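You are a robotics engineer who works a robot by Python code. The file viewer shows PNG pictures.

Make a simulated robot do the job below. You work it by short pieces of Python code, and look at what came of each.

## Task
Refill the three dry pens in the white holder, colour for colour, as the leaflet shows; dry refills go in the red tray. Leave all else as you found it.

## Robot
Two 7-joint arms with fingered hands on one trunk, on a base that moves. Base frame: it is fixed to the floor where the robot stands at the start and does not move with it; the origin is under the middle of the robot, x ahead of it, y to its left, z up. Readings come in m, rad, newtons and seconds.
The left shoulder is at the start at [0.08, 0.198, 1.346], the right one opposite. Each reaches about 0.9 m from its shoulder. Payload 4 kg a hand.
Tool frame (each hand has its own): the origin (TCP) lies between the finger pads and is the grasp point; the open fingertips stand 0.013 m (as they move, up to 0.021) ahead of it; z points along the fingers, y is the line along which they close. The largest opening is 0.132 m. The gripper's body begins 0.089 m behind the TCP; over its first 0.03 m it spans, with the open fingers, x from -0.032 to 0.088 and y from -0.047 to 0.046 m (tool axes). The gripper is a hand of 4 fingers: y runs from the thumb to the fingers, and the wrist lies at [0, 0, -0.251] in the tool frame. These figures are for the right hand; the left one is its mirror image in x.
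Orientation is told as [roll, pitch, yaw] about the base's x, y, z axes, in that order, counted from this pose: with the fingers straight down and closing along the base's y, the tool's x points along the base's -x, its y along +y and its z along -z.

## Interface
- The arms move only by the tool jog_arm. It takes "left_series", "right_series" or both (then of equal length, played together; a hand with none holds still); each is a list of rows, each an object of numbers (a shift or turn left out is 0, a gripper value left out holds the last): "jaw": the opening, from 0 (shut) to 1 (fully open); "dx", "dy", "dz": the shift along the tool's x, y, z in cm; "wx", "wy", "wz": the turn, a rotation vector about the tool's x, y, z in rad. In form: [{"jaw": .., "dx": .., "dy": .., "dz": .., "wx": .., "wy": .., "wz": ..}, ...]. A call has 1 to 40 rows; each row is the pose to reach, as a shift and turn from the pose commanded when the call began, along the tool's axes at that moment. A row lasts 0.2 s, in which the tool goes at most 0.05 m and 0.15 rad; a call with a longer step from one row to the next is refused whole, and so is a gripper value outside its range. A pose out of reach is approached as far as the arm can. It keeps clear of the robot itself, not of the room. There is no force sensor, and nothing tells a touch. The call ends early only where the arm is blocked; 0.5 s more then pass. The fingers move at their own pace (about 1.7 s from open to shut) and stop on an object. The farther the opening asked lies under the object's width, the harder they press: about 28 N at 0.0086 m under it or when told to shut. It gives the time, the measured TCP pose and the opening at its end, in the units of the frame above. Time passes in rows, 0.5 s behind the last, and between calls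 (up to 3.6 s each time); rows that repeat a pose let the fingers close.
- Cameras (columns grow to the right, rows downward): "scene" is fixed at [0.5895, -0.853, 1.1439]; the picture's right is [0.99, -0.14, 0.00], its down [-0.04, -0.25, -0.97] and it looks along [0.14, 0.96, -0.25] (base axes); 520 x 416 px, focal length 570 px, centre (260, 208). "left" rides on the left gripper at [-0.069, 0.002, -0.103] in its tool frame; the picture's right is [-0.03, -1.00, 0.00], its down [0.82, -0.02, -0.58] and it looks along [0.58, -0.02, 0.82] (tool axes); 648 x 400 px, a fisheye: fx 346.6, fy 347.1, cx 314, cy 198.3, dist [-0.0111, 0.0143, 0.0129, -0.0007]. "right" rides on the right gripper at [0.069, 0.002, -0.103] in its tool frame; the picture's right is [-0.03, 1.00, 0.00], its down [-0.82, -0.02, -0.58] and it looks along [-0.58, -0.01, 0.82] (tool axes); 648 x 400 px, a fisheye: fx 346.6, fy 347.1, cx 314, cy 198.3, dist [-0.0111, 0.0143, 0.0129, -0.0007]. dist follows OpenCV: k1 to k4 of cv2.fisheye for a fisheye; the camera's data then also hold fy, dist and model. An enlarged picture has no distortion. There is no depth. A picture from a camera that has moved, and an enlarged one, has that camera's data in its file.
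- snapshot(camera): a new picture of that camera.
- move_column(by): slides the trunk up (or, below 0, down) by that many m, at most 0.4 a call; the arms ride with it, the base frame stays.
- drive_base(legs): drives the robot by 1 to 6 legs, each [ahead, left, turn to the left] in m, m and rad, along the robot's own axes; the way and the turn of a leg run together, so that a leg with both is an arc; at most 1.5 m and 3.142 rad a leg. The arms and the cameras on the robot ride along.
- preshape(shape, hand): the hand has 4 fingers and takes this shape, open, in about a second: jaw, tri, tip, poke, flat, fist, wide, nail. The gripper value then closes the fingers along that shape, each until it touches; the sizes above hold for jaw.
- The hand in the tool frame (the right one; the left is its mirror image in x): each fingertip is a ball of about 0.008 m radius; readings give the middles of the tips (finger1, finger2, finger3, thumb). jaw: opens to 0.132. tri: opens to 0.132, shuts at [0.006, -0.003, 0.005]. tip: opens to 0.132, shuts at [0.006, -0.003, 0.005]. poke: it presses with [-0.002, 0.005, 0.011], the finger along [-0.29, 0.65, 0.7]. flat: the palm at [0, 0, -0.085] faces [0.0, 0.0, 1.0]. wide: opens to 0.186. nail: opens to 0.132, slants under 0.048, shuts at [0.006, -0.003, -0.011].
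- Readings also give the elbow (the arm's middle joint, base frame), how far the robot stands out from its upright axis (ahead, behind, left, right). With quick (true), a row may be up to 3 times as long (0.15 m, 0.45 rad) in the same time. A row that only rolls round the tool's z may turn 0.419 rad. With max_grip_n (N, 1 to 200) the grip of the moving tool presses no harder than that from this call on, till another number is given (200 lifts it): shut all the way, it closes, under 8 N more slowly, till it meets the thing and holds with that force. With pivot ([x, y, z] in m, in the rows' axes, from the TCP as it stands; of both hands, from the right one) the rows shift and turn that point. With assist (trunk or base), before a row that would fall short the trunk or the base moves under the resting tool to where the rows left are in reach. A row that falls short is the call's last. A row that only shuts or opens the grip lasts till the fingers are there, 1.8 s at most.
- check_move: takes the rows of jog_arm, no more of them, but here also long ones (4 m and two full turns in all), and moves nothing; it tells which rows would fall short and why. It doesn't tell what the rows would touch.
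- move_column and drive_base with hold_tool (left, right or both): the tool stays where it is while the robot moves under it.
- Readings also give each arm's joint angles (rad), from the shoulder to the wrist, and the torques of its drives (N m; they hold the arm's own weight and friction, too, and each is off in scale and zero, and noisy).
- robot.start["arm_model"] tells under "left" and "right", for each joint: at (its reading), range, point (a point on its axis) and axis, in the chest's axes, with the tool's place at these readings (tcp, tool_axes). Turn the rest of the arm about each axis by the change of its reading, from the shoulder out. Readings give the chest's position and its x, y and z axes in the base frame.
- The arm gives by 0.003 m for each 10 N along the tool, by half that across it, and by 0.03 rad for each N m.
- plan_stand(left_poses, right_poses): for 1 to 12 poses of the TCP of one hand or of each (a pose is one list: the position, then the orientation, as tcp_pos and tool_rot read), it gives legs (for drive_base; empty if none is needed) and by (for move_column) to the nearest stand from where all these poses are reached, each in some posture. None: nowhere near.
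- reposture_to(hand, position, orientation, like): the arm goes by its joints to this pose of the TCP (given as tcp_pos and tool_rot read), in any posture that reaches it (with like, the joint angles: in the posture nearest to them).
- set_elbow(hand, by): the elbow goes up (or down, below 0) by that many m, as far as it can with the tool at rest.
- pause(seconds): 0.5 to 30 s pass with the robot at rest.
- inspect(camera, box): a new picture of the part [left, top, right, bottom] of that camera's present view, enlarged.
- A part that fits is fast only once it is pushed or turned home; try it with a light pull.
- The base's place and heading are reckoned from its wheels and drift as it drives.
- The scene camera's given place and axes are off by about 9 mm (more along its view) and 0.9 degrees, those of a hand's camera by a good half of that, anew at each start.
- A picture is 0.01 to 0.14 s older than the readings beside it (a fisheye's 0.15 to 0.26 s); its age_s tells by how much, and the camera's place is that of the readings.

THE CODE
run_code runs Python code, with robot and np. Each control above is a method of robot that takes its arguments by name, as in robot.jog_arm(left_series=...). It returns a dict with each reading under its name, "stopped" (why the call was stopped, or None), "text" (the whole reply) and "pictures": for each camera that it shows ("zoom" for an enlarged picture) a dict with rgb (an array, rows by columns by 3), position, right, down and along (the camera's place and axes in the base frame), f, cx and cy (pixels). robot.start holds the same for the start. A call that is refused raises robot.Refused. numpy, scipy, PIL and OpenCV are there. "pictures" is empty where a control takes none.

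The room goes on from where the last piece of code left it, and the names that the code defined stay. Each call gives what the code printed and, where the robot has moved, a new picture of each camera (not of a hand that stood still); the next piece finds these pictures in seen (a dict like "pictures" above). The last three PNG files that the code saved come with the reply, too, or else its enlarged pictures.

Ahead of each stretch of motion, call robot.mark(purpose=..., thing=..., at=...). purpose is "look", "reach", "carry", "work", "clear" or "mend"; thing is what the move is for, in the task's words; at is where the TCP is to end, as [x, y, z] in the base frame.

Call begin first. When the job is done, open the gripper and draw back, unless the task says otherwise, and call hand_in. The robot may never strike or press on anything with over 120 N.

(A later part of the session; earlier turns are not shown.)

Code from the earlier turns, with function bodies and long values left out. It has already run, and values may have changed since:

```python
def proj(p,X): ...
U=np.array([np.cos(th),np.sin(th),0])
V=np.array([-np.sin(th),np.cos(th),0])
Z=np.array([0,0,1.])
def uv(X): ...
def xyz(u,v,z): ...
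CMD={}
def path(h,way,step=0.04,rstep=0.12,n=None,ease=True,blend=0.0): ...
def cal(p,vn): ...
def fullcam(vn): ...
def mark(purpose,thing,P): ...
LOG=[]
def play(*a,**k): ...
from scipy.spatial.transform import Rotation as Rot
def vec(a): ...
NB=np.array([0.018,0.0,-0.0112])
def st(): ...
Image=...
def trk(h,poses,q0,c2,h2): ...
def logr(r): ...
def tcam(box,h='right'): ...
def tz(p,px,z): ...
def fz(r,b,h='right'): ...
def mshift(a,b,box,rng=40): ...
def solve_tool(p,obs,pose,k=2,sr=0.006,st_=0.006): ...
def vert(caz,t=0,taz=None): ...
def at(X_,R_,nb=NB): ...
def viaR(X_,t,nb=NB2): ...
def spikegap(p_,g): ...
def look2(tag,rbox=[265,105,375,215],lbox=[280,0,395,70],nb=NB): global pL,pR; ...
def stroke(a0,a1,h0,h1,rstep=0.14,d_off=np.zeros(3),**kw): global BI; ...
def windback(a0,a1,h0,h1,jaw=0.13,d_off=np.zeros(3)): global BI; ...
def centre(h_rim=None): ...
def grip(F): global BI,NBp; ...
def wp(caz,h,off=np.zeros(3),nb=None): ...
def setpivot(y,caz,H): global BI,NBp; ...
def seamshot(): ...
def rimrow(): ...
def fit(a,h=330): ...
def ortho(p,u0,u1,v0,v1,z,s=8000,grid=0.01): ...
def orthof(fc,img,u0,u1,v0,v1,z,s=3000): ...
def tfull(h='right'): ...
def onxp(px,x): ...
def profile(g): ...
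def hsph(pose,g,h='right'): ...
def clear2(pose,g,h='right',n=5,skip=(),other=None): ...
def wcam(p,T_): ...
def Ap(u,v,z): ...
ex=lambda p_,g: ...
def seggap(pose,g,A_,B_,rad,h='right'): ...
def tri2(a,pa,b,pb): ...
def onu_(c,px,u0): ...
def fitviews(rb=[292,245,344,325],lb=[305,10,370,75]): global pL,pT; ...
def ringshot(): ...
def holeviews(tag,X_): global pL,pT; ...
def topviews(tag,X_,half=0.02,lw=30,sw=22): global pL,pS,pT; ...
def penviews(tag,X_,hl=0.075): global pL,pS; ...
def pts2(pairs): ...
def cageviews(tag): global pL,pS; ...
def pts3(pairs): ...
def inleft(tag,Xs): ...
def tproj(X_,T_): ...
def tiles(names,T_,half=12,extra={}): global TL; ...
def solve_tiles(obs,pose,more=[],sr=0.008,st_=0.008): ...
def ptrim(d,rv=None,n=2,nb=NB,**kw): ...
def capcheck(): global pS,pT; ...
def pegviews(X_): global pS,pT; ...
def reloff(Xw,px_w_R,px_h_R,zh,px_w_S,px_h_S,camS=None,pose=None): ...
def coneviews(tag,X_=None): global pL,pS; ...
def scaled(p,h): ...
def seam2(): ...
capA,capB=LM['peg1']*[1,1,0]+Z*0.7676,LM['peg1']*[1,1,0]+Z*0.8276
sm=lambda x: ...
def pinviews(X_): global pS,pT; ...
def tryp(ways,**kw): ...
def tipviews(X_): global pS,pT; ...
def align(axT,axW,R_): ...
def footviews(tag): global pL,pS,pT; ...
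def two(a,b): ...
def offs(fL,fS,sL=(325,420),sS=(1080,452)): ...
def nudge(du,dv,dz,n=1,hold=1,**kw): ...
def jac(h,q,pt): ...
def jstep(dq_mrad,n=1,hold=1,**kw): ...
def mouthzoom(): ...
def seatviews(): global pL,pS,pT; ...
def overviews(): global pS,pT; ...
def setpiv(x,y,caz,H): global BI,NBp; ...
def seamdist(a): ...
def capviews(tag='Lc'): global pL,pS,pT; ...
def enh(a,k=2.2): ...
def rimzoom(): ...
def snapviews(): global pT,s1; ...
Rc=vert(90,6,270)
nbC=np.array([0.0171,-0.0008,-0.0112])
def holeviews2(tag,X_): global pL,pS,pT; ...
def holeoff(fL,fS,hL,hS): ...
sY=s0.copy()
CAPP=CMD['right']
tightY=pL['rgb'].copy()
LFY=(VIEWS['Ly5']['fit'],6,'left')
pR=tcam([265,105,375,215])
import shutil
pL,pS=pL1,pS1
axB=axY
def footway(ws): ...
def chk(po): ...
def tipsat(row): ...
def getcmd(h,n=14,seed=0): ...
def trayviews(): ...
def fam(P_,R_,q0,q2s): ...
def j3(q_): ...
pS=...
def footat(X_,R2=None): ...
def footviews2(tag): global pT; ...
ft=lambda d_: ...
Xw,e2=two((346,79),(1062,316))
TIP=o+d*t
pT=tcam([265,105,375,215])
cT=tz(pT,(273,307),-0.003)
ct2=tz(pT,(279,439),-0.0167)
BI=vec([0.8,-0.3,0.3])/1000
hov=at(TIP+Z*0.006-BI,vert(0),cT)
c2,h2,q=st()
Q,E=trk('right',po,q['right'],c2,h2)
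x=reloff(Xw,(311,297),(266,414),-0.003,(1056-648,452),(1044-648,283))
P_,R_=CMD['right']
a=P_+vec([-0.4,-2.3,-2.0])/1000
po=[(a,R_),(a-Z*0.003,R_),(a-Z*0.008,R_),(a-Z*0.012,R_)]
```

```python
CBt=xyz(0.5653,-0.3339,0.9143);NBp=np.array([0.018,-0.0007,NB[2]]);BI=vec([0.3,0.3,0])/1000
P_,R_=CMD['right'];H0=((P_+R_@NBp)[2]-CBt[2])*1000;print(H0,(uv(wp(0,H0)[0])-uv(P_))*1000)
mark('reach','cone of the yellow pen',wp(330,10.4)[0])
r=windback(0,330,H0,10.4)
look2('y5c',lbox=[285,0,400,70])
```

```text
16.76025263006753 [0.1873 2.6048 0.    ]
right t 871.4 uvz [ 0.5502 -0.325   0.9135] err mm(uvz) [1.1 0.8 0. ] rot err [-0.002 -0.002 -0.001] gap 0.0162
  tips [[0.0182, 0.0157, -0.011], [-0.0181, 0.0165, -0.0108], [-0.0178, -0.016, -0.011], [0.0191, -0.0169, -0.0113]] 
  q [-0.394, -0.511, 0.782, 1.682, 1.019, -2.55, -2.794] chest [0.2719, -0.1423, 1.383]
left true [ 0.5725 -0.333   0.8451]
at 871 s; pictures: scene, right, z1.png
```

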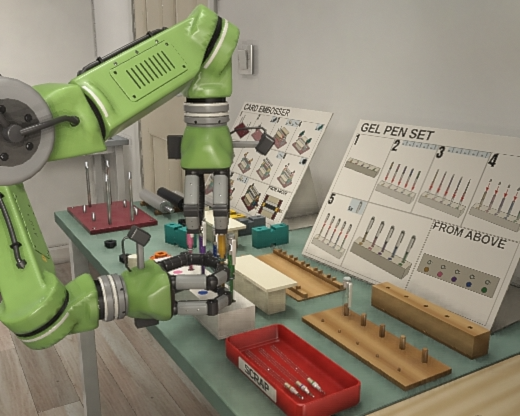

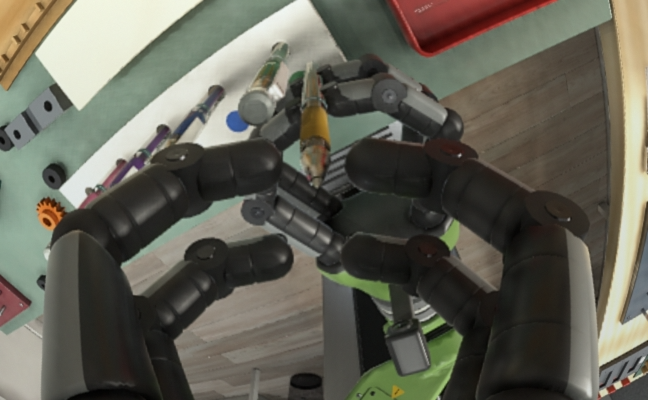

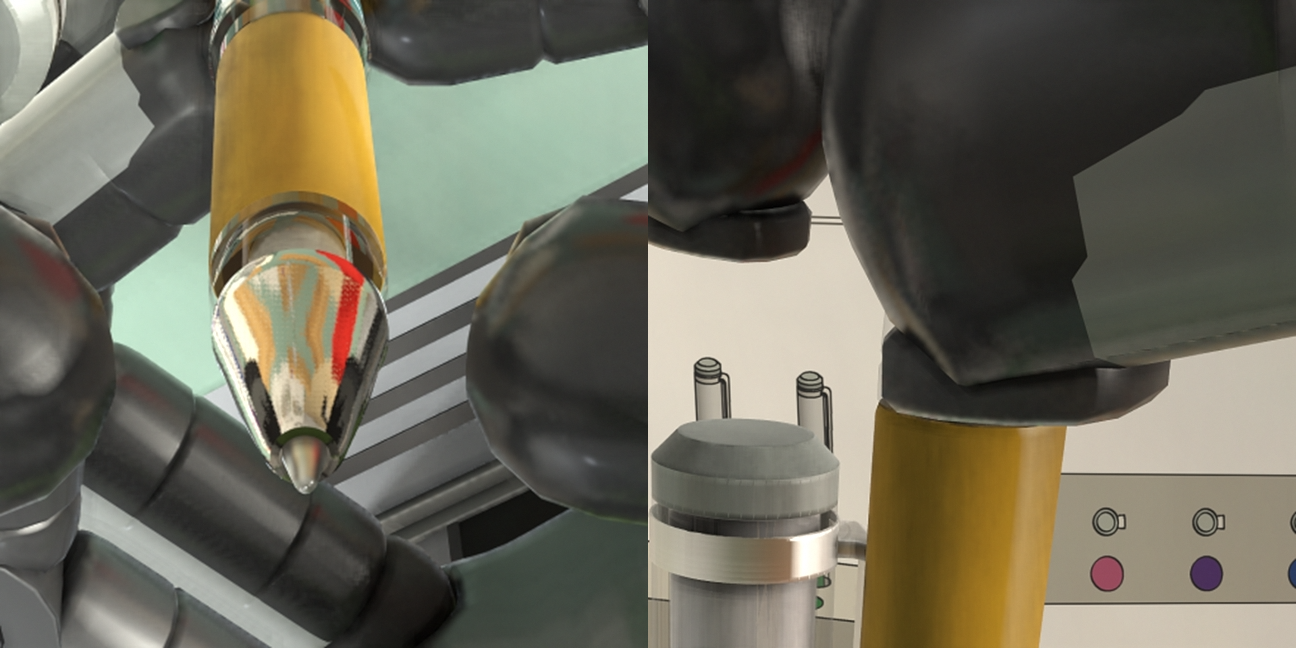

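```python
print((tz(pR,(301,324),-0.0034)*1000).round(1))
R_=CMD['right'][1]
BI=BI-R_@np.array([-0.0015,0.0008,0])
tg=wp(330,10.4)
play(right=[tg],quiet=True)
t=grip(11)
look2('y5d',lbox=[285,0,400,70])
a,b=seam2();Image.fromarray(np.hstack([a,b])).save('z2.png')
```

```text
[16.2  0.  -3.4]
tips [[18.2, 8.8, -10.0], [-17.6, 5.7, -12.0], [-17.5, -6.3, -12.6], [18.8, -9.8, -10.9]]
left true [ 0.5725 -0.3328  0.8448]
at 874 s; pictures: scene, right, z1.png, z2.png
```

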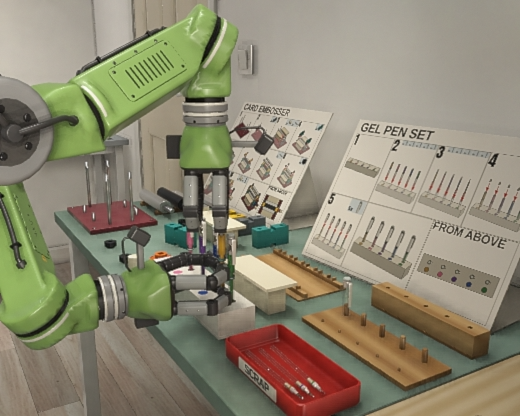

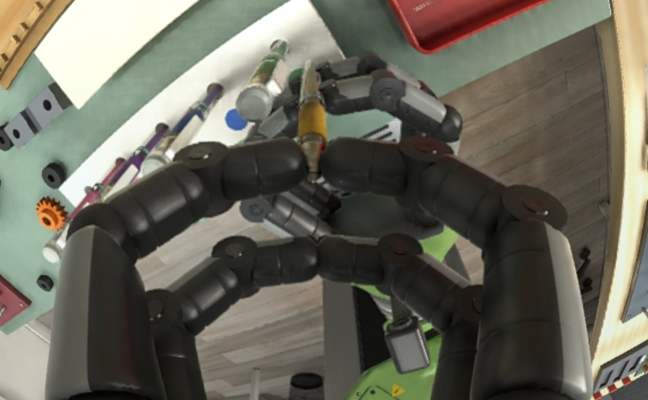

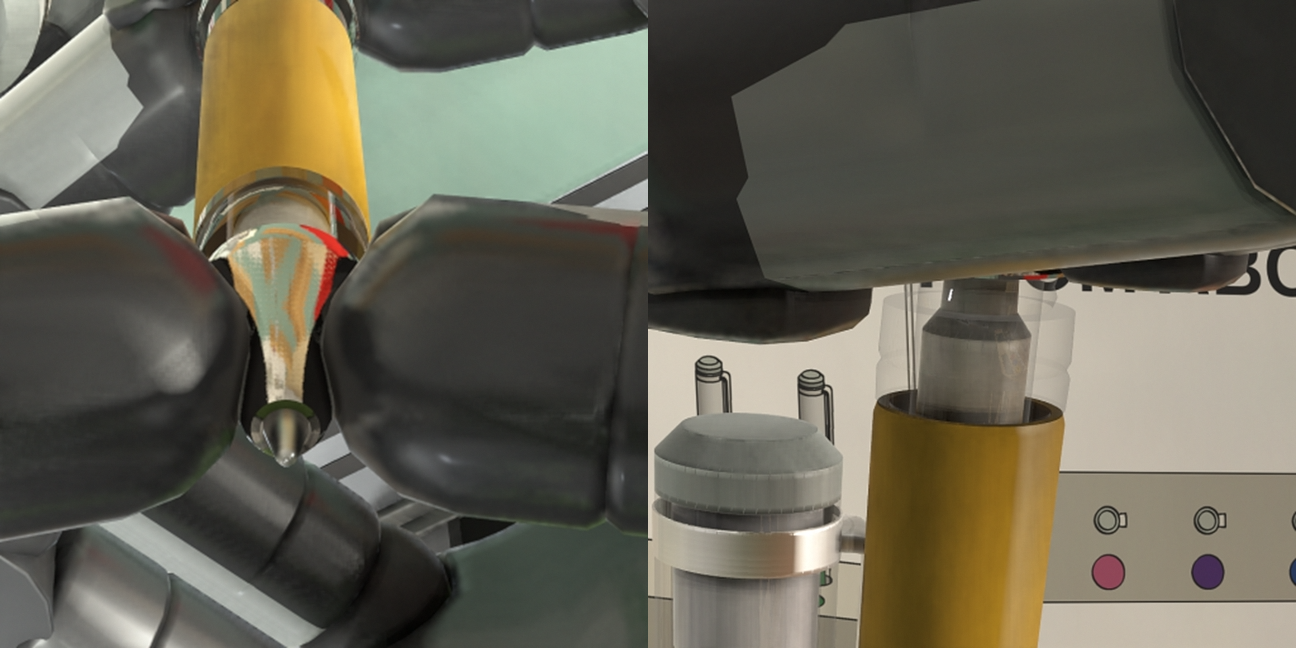

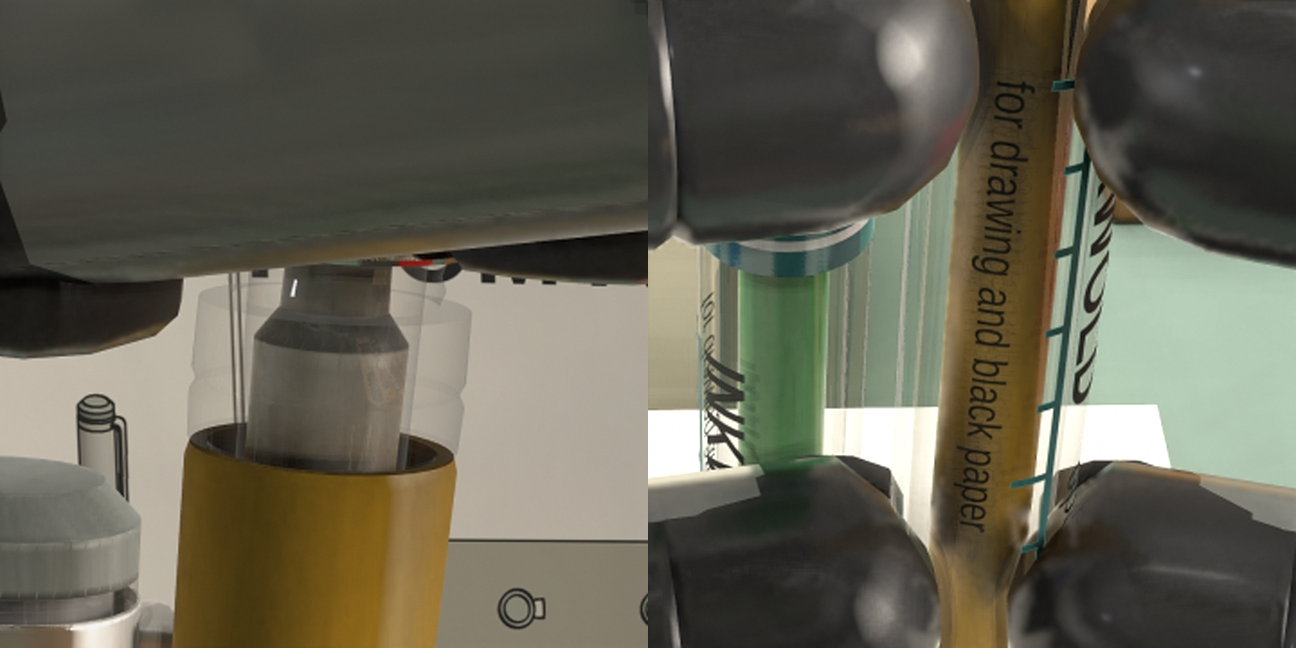

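```python
setpiv(0.0178,-0.0007,330,10.4)
mark('work','cone of the yellow pen',wp(180,9.6)[0])
r=stroke(330,180,10.4,9.6)
a,b=seam2();Image.fromarray(np.hstack([a,b])).save('z2.png')
```

```text
right t 878.1 uvz [ 0.5818 -0.3346  0.9133] err mm(uvz) [ 0.9 -1.2  0.6] rot err [-0.004  0.001 -0.   ] gap 0.0011
  tips [[0.0182, 0.0088, -0.01], [-0.0176, 0.0057, -0.012], [-0.0175, -0.0063, -0.0126], [0.0188, -0.0098, -0.0109]] 
  q [-0.332, -0.675, 1.25, 1.227, 0.817, -2.265, -0.442] chest [0.2719, -0.1423, 1.383]
at 878 s; pictures: scene, right, z2.png
```

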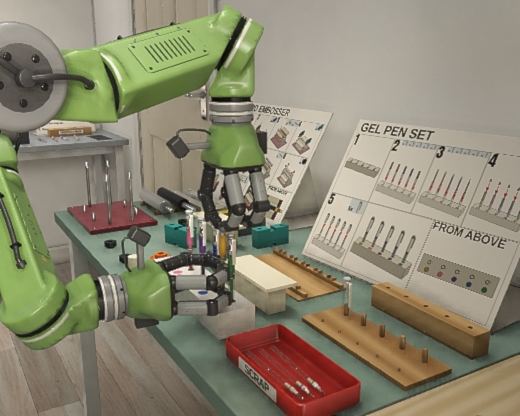

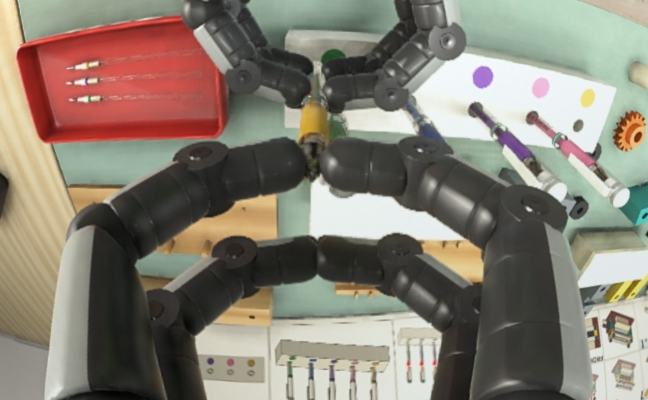

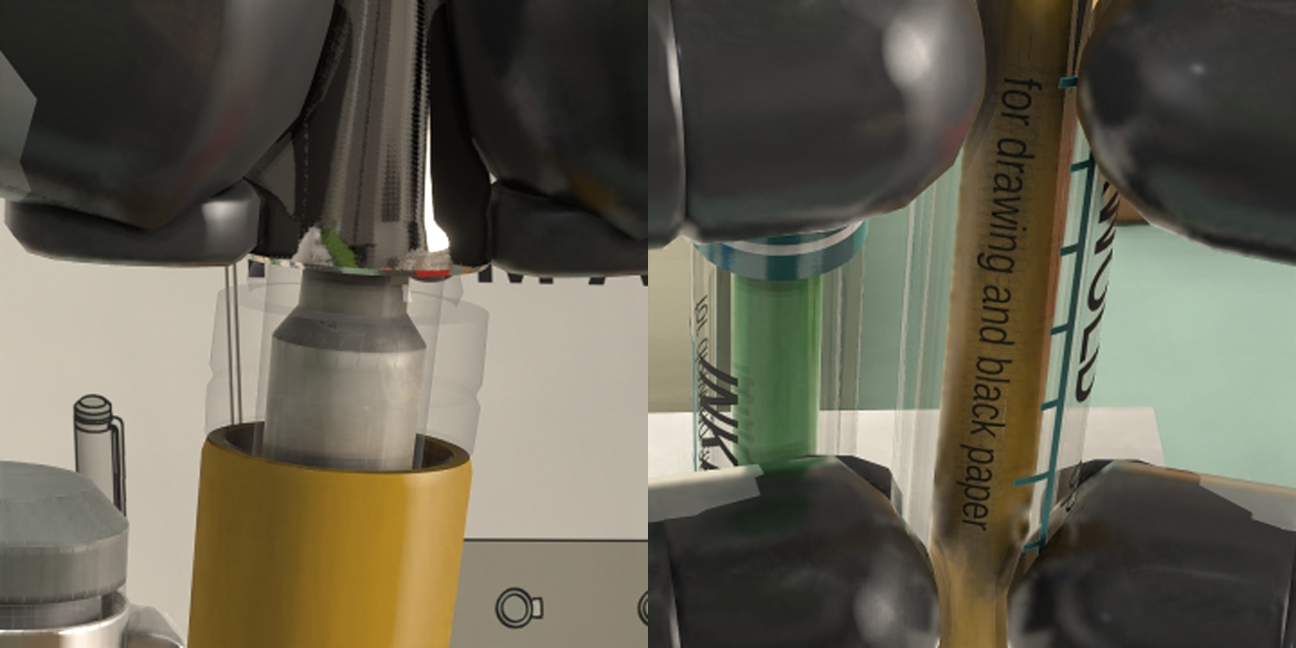

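```python
mark('work','cone of the yellow pen',wp(-12,9.0)[0])
r=stroke(180,-12,9.6,9.0)
look2('y5e',lbox=[285,0,400,70]);shutil.copy('z1.png','z2.png')
mark('reach','cone of the yellow pen',wp(330,9.8)[0])
r=windback(-12,330,9.0,9.8)
look2('y5f',lbox=[285,0,400,70])
```

```text
right t 883.5 uvz [ 0.5473 -0.3311  0.913 ] err mm(uvz) [ 1.7 -0.1  0.9] rot err [-0.004 -0.003 -0.01 ] gap 0.0016
  tips [[0.0182, 0.0088, -0.01], [-0.0176, 0.0057, -0.012], [-0.0175, -0.0063, -0.0126], [0.0188, -0.0098, -0.0109]] 
  q [-0.382, -1.051, 1.681, 0.991, 0.649, -1.984, 2.801] chest [0.2718, -0.1424, 1.383]
left true [ 0.572  -0.3331  0.8451]
right t 889.6 uvz [ 0.5483 -0.3269  0.9112] err mm(uvz) [ 1.  -1.2 -1.7] rot err [-0.004 -0.004  0.001] gap 0.0157
  tips [[0.0182, 0.0174, -0.0107], [-0.0186, 0.0155, -0.0114], [-0.0178, -0.0158, -0.0107], [0.0194, -0.0167, -0.0102]] 
  q [-0.393, -0.595, 0.916, 1.593, 0.953, -2.466, -2.862] chest [0.2721, -0.1421, 1.383]
left true [ 0.5724 -0.333   0.8451]
at 890 s; pictures: scene, right, z2.png, z1.png
```

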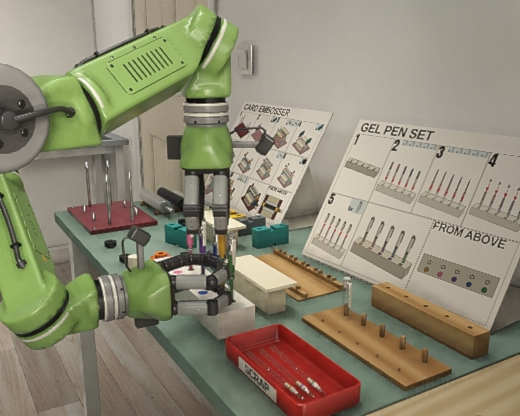

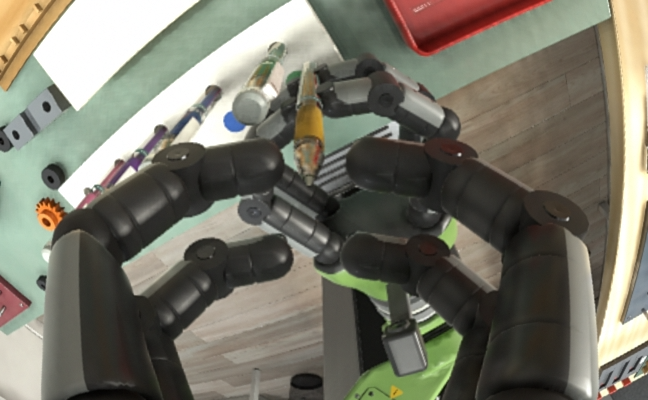

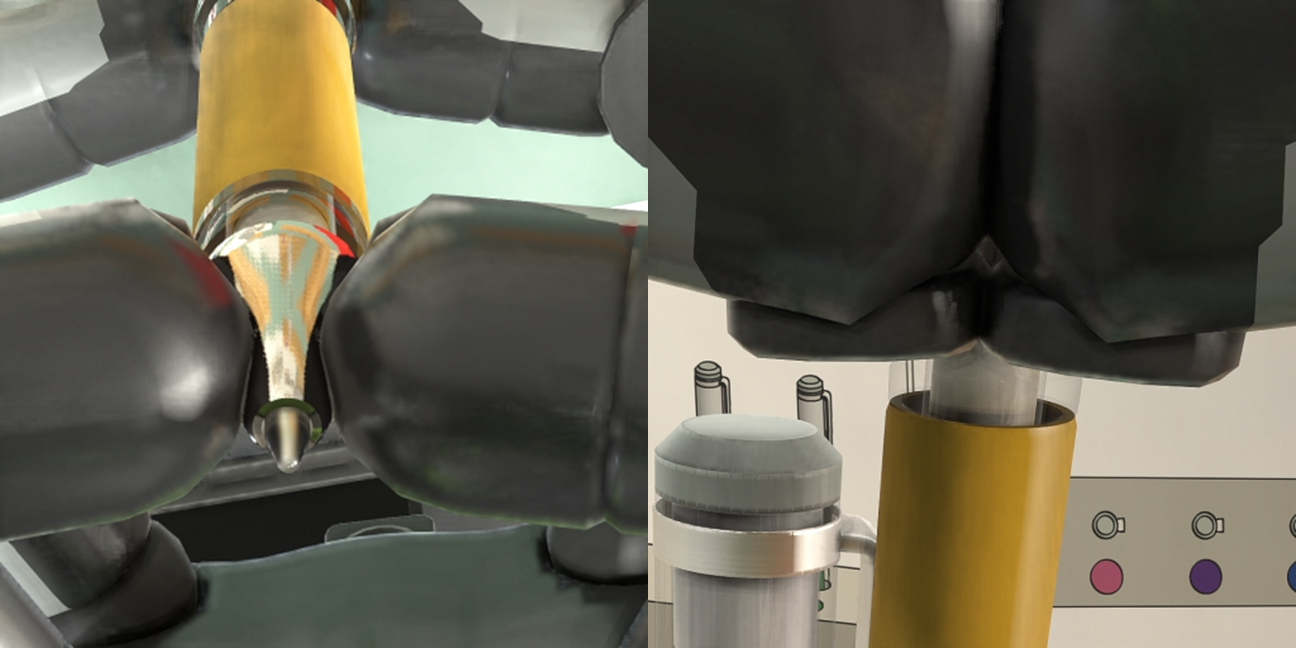

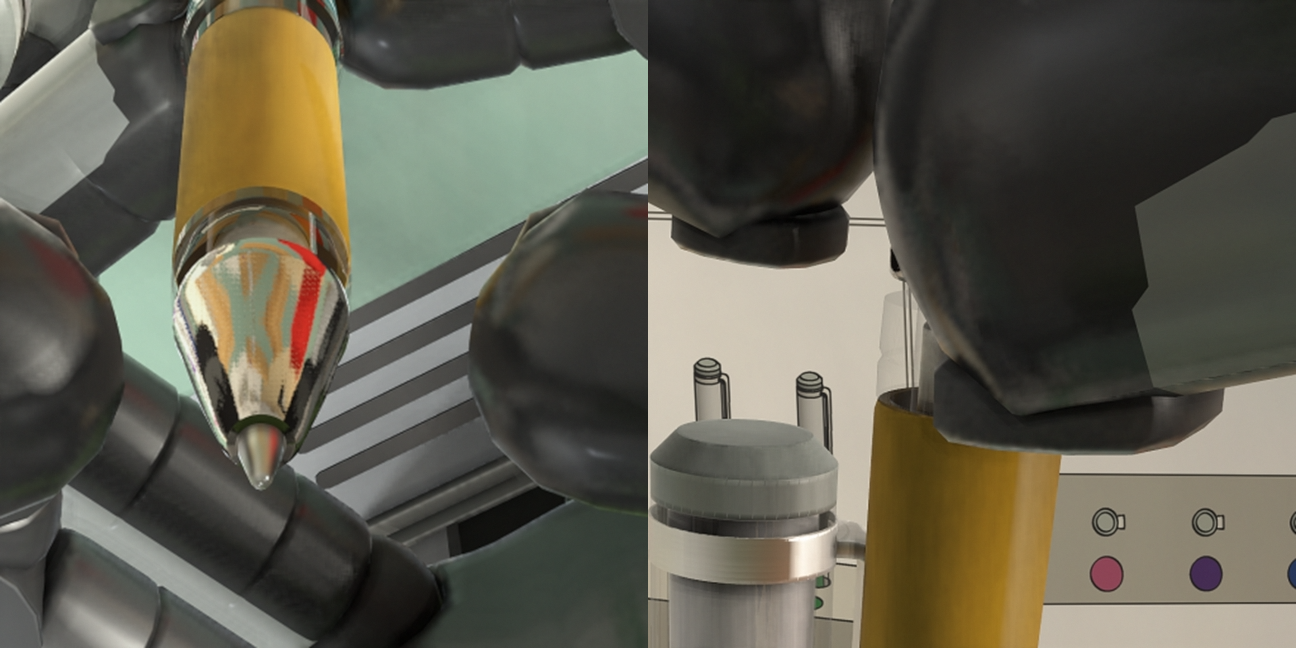

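```python
print((tz(pR,(262,312),-0.0033)*1000).round(1))
R_=CMD['right'][1]
BI=BI-R_@np.array([-0.0007,-0.0011,0])
play(right=[wp(330,10.0)],quiet=True)
t=grip(12)
look2('y5g',lbox=[285,0,400,70])
```

```text
[17.  -2.1 -3.3]
tips [[17.6, 8.3, -10.7], [-17.4, 5.4, -11.6], [-17.8, -5.5, -11.9], [18.6, -11.2, -11.3]]
left true [ 0.5726 -0.3328  0.8448]
at 892 s; pictures: scene, right, z1.png
```

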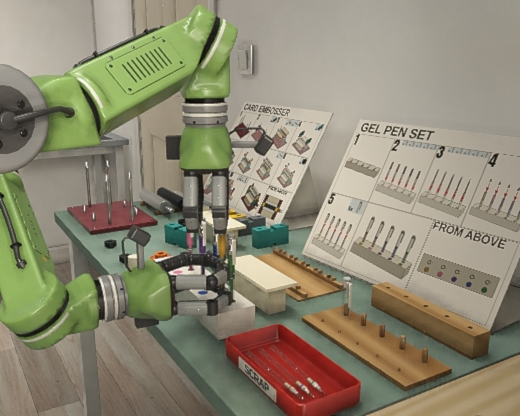

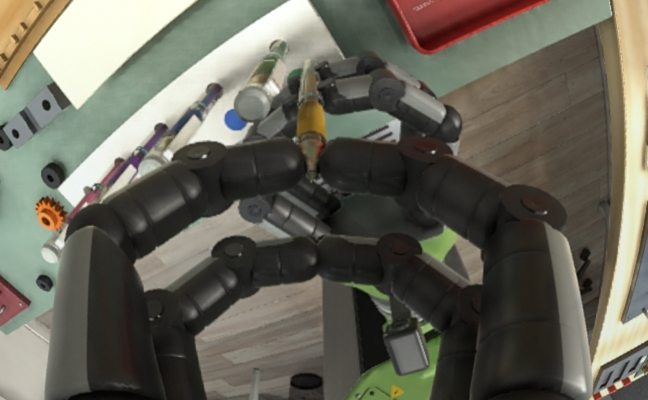

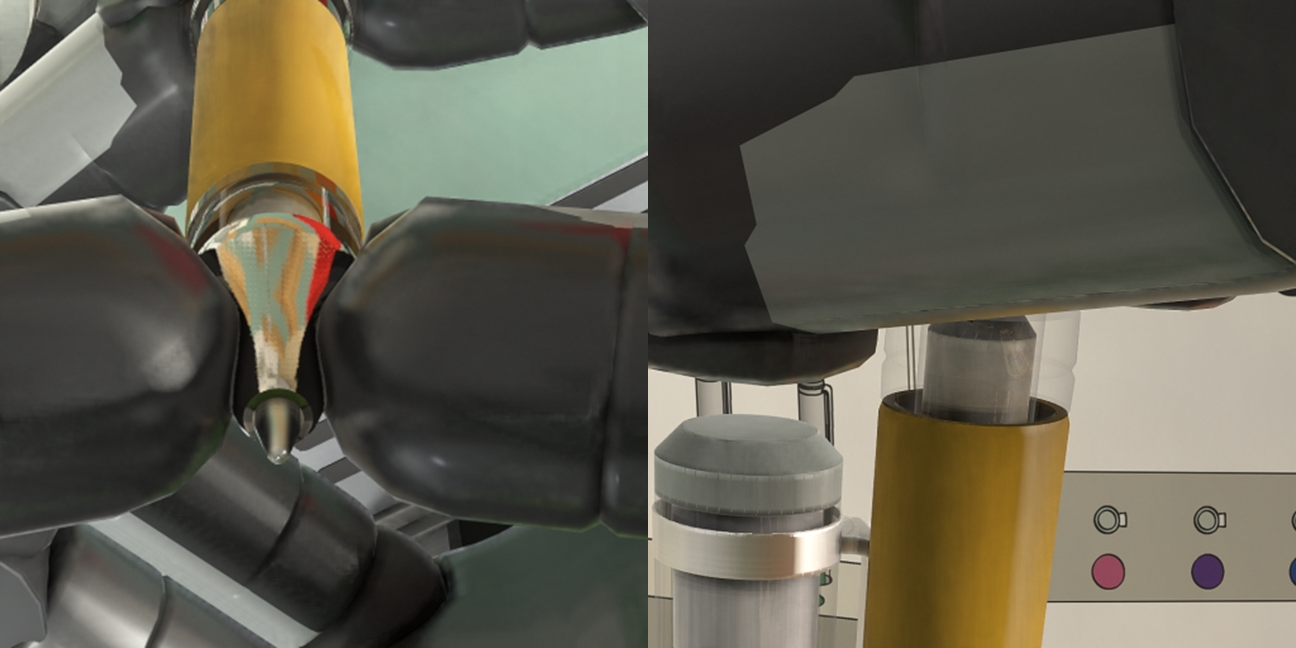

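```python
setpiv(0.0182,-0.0014,330,10.0)
mark('work','cone of the yellow pen',wp(180,9.8)[0])
r=stroke(330,180,10.0,9.8)
a,b=seam2();Image.fromarray(np.hstack([a,b])).save('z2.png')
```

```text
right t 896.4 uvz [ 0.5834 -0.3315  0.9131] err mm(uvz) [ 1.4 -0.6  0.2] rot err [-0.006 -0.001 -0.002] gap 0.0014
  tips [[0.0175, 0.0082, -0.0098], [-0.0174, 0.0054, -0.0116], [-0.0178, -0.0055, -0.0119], [0.0193, -0.0114, -0.0092]] 
  q [-0.344, -0.717, 1.347, 1.131, 0.771, -2.201, -0.469] chest [0.2719, -0.1423, 1.383]
at 896 s; pictures: scene, right, z2.png
```

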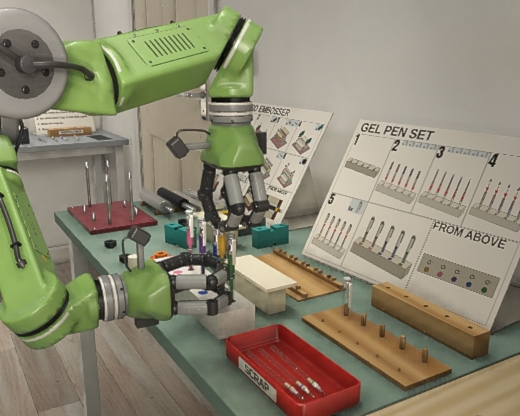

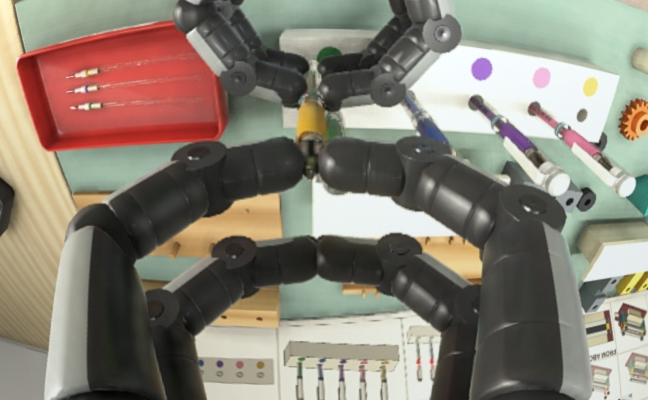

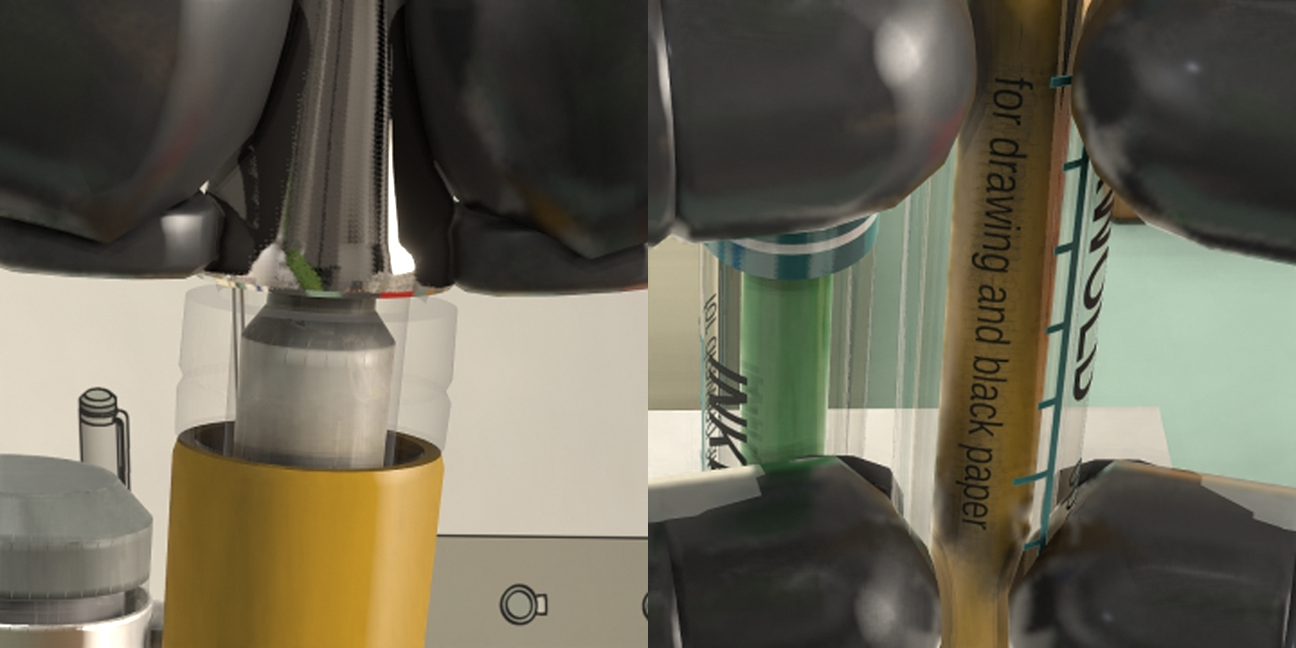

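```python
mark('work','cone of the yellow pen',wp(-12,9.5)[0])
r=stroke(180,-12,9.8,9.5)
mark('reach','cone of the yellow pen',wp(250,10.0)[0])
r=windback(-12,250,9.5,10.0)
look2('y5h',lbox=[285,0,400,70])
a,b=seam2();Image.fromarray(np.hstack([a,b])).save('z2.png')
```

```text
right t 901.9 uvz [ 0.548  -0.3312  0.9134] err mm(uvz) [ 2.4 -1.3  0.8] rot err [ 0.004 -0.    -0.006] gap 0.0003
  tips [[0.0183, 0.0081, -0.0103], [-0.0174, 0.0054, -0.0116], [-0.0178, -0.0055, -0.0119], [0.0194, -0.0098, -0.0107]] 
  q [-0.377, -1.051, 1.681, 0.993, 0.656, -1.984, 2.794] chest [0.2718, -0.1423, 1.383]
right t 907.7 uvz [ 0.5699 -0.3152  0.9128] err mm(uvz) [ 1.2 -0.5 -0.3] rot err [ 0.     0.    -0.001] gap 0.0173
  tips [[0.0177, 0.017, -0.0106], [-0.0183, 0.0163, -0.0108], [-0.0187, -0.0161, -0.0112], [0.0179, -0.0169, -0.0118]] 
  q [-0.4, -0.627, 1.117, 1.356, 0.869, -2.34, -1.545] chest [0.2719, -0.1422, 1.383]
left true [ 0.5726 -0.3329  0.845 ]
at 908 s; pictures: scene, right, left, z1.png, z2.png
```

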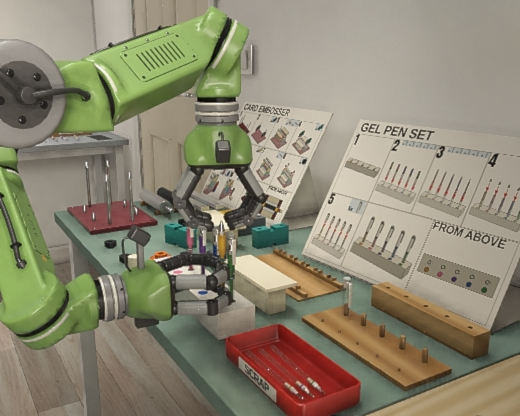

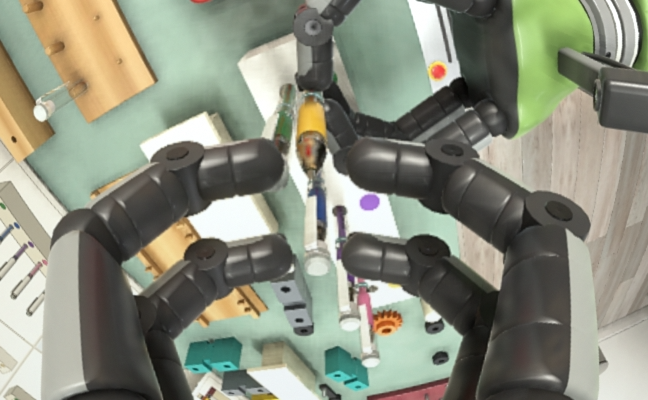

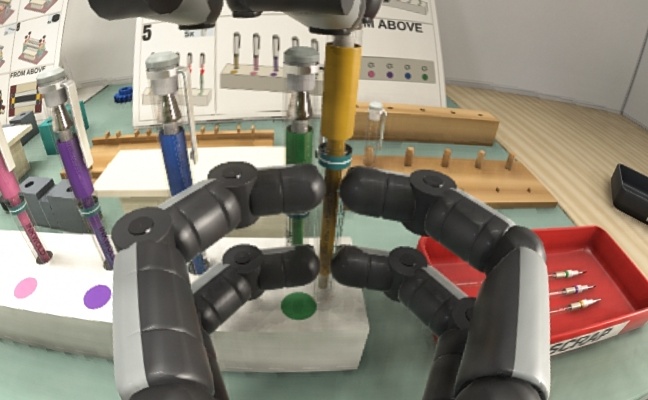

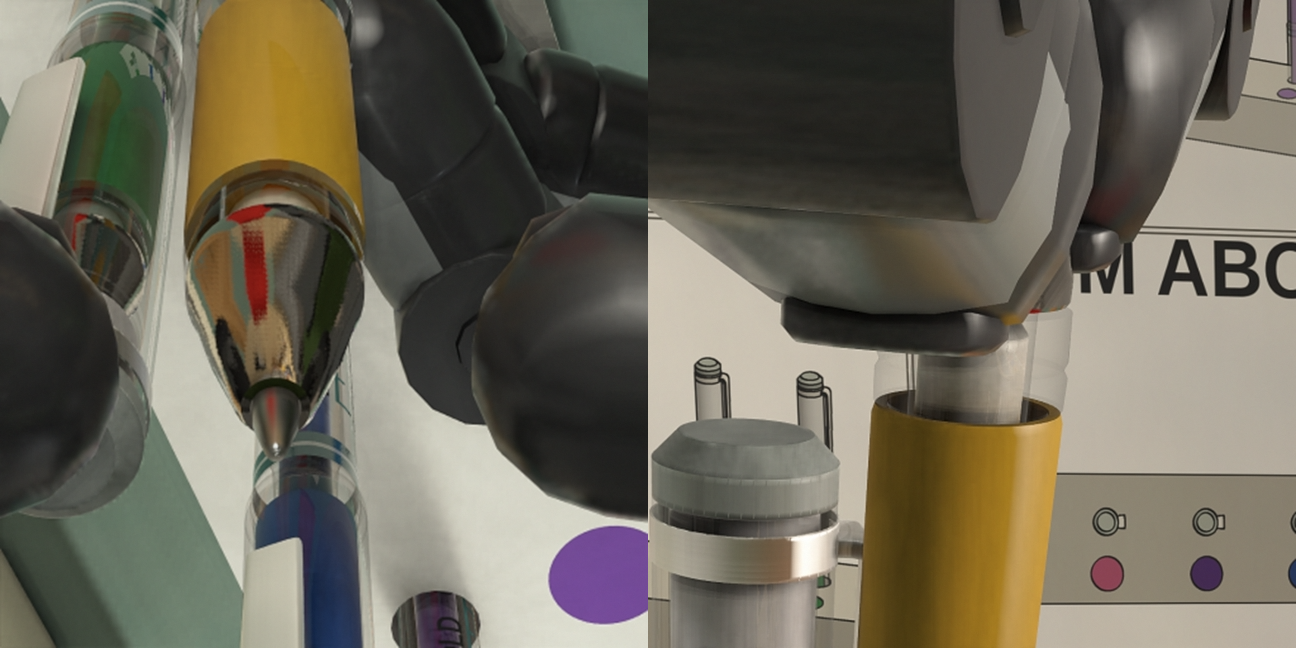

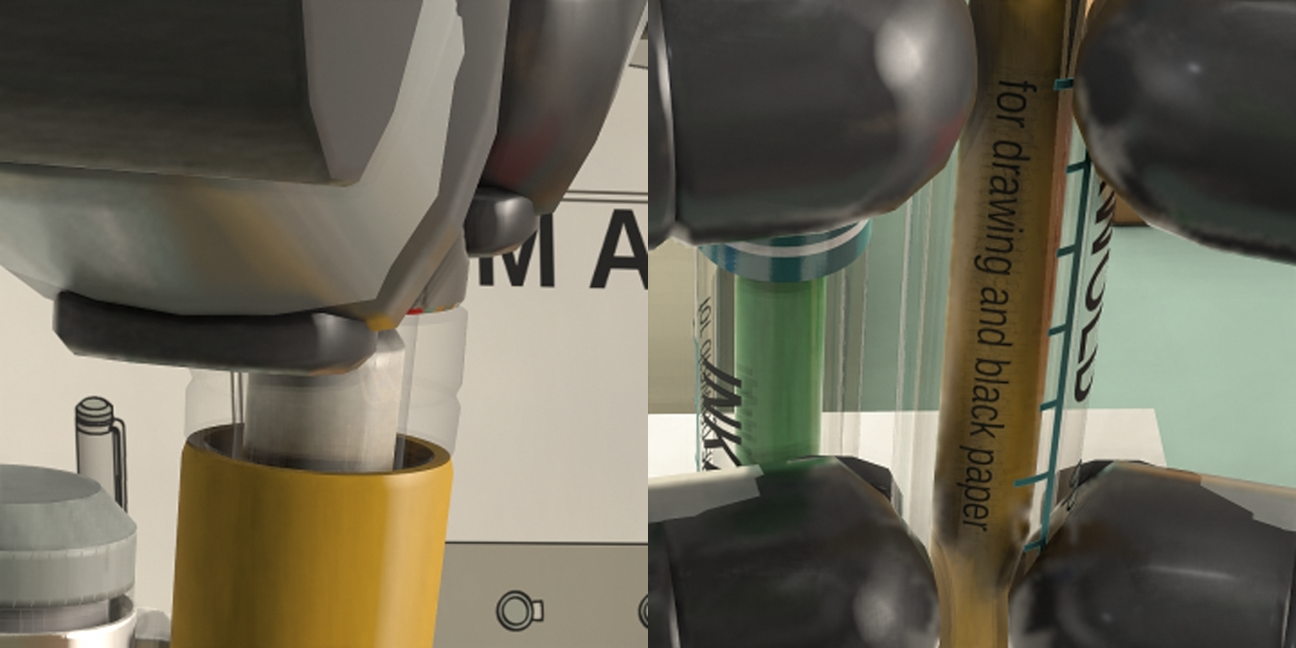

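```python
print((tz(pR,(276,280),-0.003)*1000).round(1))
R_=CMD['right'][1]
BI=BI-R_@np.array([0.0005,0,0])
play(right=[wp(250,10.4)],quiet=True)
t=grip(20)
setpiv(0.0182,float(t[0,1]+t[3,1])/2,250,10.4)
mark('work','cone of the yellow pen',wp(175,10.3)[0])
r=stroke(250,175,10.4,10.3,rstep=0.12);print(r['right_joint torques'])
a,b=seam2();Image.fromarray(np.hstack([a,b,tightY if isinstance(tightY,np.ndarray) else tightY[0]])).save('z2.png')
```

```text
[18.7 -1.3 -3. ]
tips [[17.9, 9.0, -11.0], [-17.9, 6.4, -12.8], [-17.5, -5.8, -11.7], [18.3, -9.2, -10.8]]
right t 913.3 uvz [ 0.5808 -0.3344  0.9151] err mm(uvz) [ 0.3 -0.5  1.7] rot err [ 0.    -0.001 -0.007] gap 0.0001
  tips [[0.0179, 0.0078, -0.0113], [-0.0179, 0.0064, -0.0128], [-0.0175, -0.0058, -0.0117], [0.0186, -0.0095, -0.0116]] 
  q [-0.33, -0.723, 1.333, 1.166, 0.785, -2.217, -0.38] chest [0.2718, -0.1422, 1.383]
[0.69, 2.64, 8.79, 4.19, -0.27, -0.01, 0.22]
at 913 s; pictures: scene, right, z2.png
```

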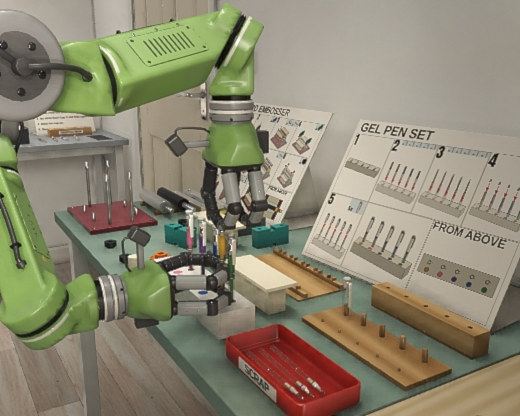

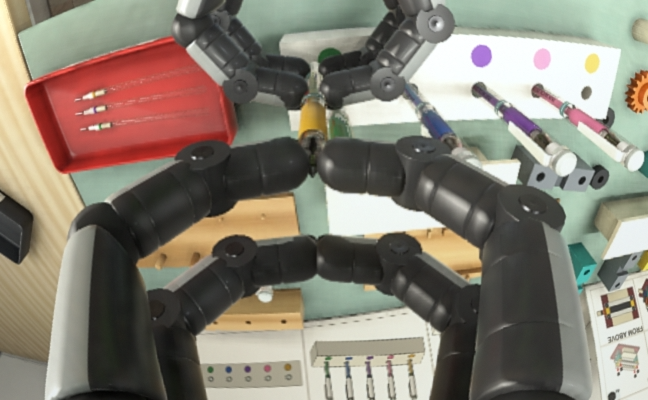

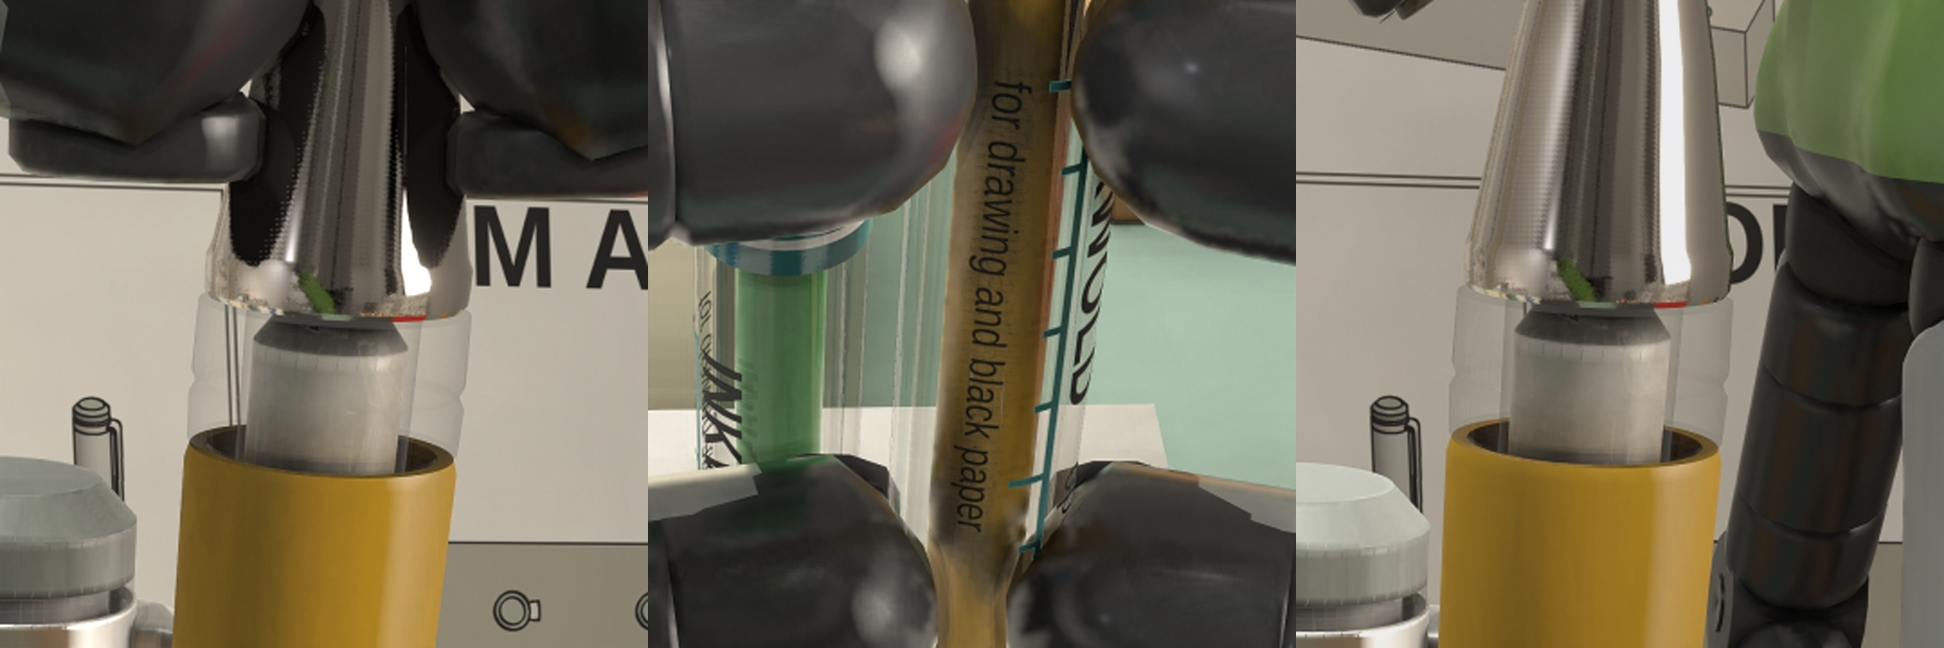

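```python
print(Rot.from_matrix(vert(90).T@CAPP[1]).as_rotvec(),uv(CAPP[0]+CAPP[1]@NB))
for i,l in enumerate(LOG):
    p=uv(np.array(l['right_tcp_pos']))
    if abs(p[0]-0.743)<0.012 and abs(p[1]+0.412)<0.012 and l['time']>540: print(i,l['time'],p.round(4),l['right_tool_rot'],l['right_finger_gap'],(np.array(l['right_fingertips'])[[0,3]]*1000).round(1).tolist())
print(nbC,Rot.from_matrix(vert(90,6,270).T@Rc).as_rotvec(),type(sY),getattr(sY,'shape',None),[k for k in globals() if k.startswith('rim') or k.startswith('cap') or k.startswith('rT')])
```

```text
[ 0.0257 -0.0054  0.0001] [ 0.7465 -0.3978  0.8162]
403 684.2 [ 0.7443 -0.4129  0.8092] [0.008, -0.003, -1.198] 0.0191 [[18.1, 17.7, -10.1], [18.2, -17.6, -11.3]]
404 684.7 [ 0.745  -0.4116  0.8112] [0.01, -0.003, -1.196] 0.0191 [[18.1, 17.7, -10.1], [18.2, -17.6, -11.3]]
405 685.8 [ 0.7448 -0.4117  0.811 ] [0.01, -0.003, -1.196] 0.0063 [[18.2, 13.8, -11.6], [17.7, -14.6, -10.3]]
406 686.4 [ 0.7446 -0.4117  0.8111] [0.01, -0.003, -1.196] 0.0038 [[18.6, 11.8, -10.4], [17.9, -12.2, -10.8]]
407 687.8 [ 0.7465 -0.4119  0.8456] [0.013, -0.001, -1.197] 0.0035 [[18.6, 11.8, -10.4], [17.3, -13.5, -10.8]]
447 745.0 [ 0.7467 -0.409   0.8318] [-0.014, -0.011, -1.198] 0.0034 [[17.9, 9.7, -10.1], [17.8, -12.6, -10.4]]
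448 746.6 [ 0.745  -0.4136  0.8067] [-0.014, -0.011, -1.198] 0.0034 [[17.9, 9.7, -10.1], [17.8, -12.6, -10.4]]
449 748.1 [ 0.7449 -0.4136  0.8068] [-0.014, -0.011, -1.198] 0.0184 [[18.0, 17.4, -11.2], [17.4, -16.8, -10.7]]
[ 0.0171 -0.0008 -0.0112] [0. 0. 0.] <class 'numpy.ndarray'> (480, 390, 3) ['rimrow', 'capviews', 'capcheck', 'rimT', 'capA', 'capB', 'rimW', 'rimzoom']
at 913 s; pictures: none, as the robot has not moved
```

```python
P_,R_=CMD['right']
mark('clear','cone of the yellow pen',P_+Z*0.03)
r=play(right=[(P_,R_)],rjaw=0.15,quiet=True)
tg=(xyz(0.7434,-0.4122,0.810),vert(90))
po=path('right',[(P_+Z*0.033,R_),at(xyz(0.63,-0.365,0.955),vert(140)),at(xyz(0.73,-0.392,0.89),vert(95)),(tg[0]+Z*0.035,tg[1]),tg],step=0.03,rstep=0.14,blend=0.6)
ms=max(Rot.from_matrix(a[1].T@b[1]).magnitude() for a,b in zip(po,po[1:]));print(len(po),ms,chk(po)[:40])
c2,h2,q=st();Q,E=trk('right',po,q['right'],c2,h2)
print([ (uv(p[0]+p[1]@NB).round(3).tolist()) for p in po[:4]+po[-4:]]);print([seggap(p,0.15,capA,capB,0.006) for p in po[-5:]],[min(clear2(p,0.15,n=1,other=LFY).values()) for p in po],max(j3(qq)[1] for qq in Q if j3(qq)[0]<0.03))
assert ms<0.15
mark('reach','cap of the yellow pen',tg[0])
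r=play(right=po+[tg]*3)
coneviews('y6a');shutil.copy('z1.png','z2.png');pLc,pSc=pL,pS
q_=proj(fullcam('S'),capB);pS=scaled(cal(robot.inspect(camera='scene',box=[int(q_[0])-25,int(q_[1])-20,int(q_[0])+25,int(q_[1])+40])['pictures']['zoom'],'S'),648)
pT=tcam([255,80,385,210]);Image.fromarray(np.hstack([pT['rgb'],pS['rgb']])).save('z1.png')
```

```text
17 0.13831242779305494 every row is in reach
right fingertips a
[[0.563, -0.332, 0.929], [0.563, -0.332, 0.942], [0.567, -0.335, 0.955], [0.58, -0.341, 0.957], [0.741, -0.394, 0.86], [0.743, -0.394, 0.839], [0.743, -0.394, 0.826], [0.743, -0.394, 0.821]]
[44.9, 19.5, -0.9, -8.4, -8.4] [19.4, 32.1, 45.8, 46.7, 46.8, 51.4, 60.1, 65.7, 71.5, 77.7, 77.2, 58.5, 39.6, 24.3, 22.0, 22.0, 22.0] -0.203
right t 919.5 uvz [ 0.7448 -0.4137  0.8101] err mm(uvz) [ 1.4 -1.5  0.1] rot err [-0.003  0.001 -0.004] gap 0.0186
  tips [[0.0181, 0.0183, -0.0102], [-0.0185, 0.0178, -0.0099], [-0.0182, -0.0188, -0.0111], [0.0183, -0.0182, -0.01]] 
  q [-0.063, 0.096, 0.859, 0.449, 0.508, -1.682, 0.557] chest [0.2733, -0.143, 1.3823]
left true [ 0.5728 -0.333   0.845 ] ['dotg', 'dotp', 'dotk', 'FAg', 'Bp', 'Bk', 'By']
at 919 s; pictures: scene, right, z2.png, z1.png
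```

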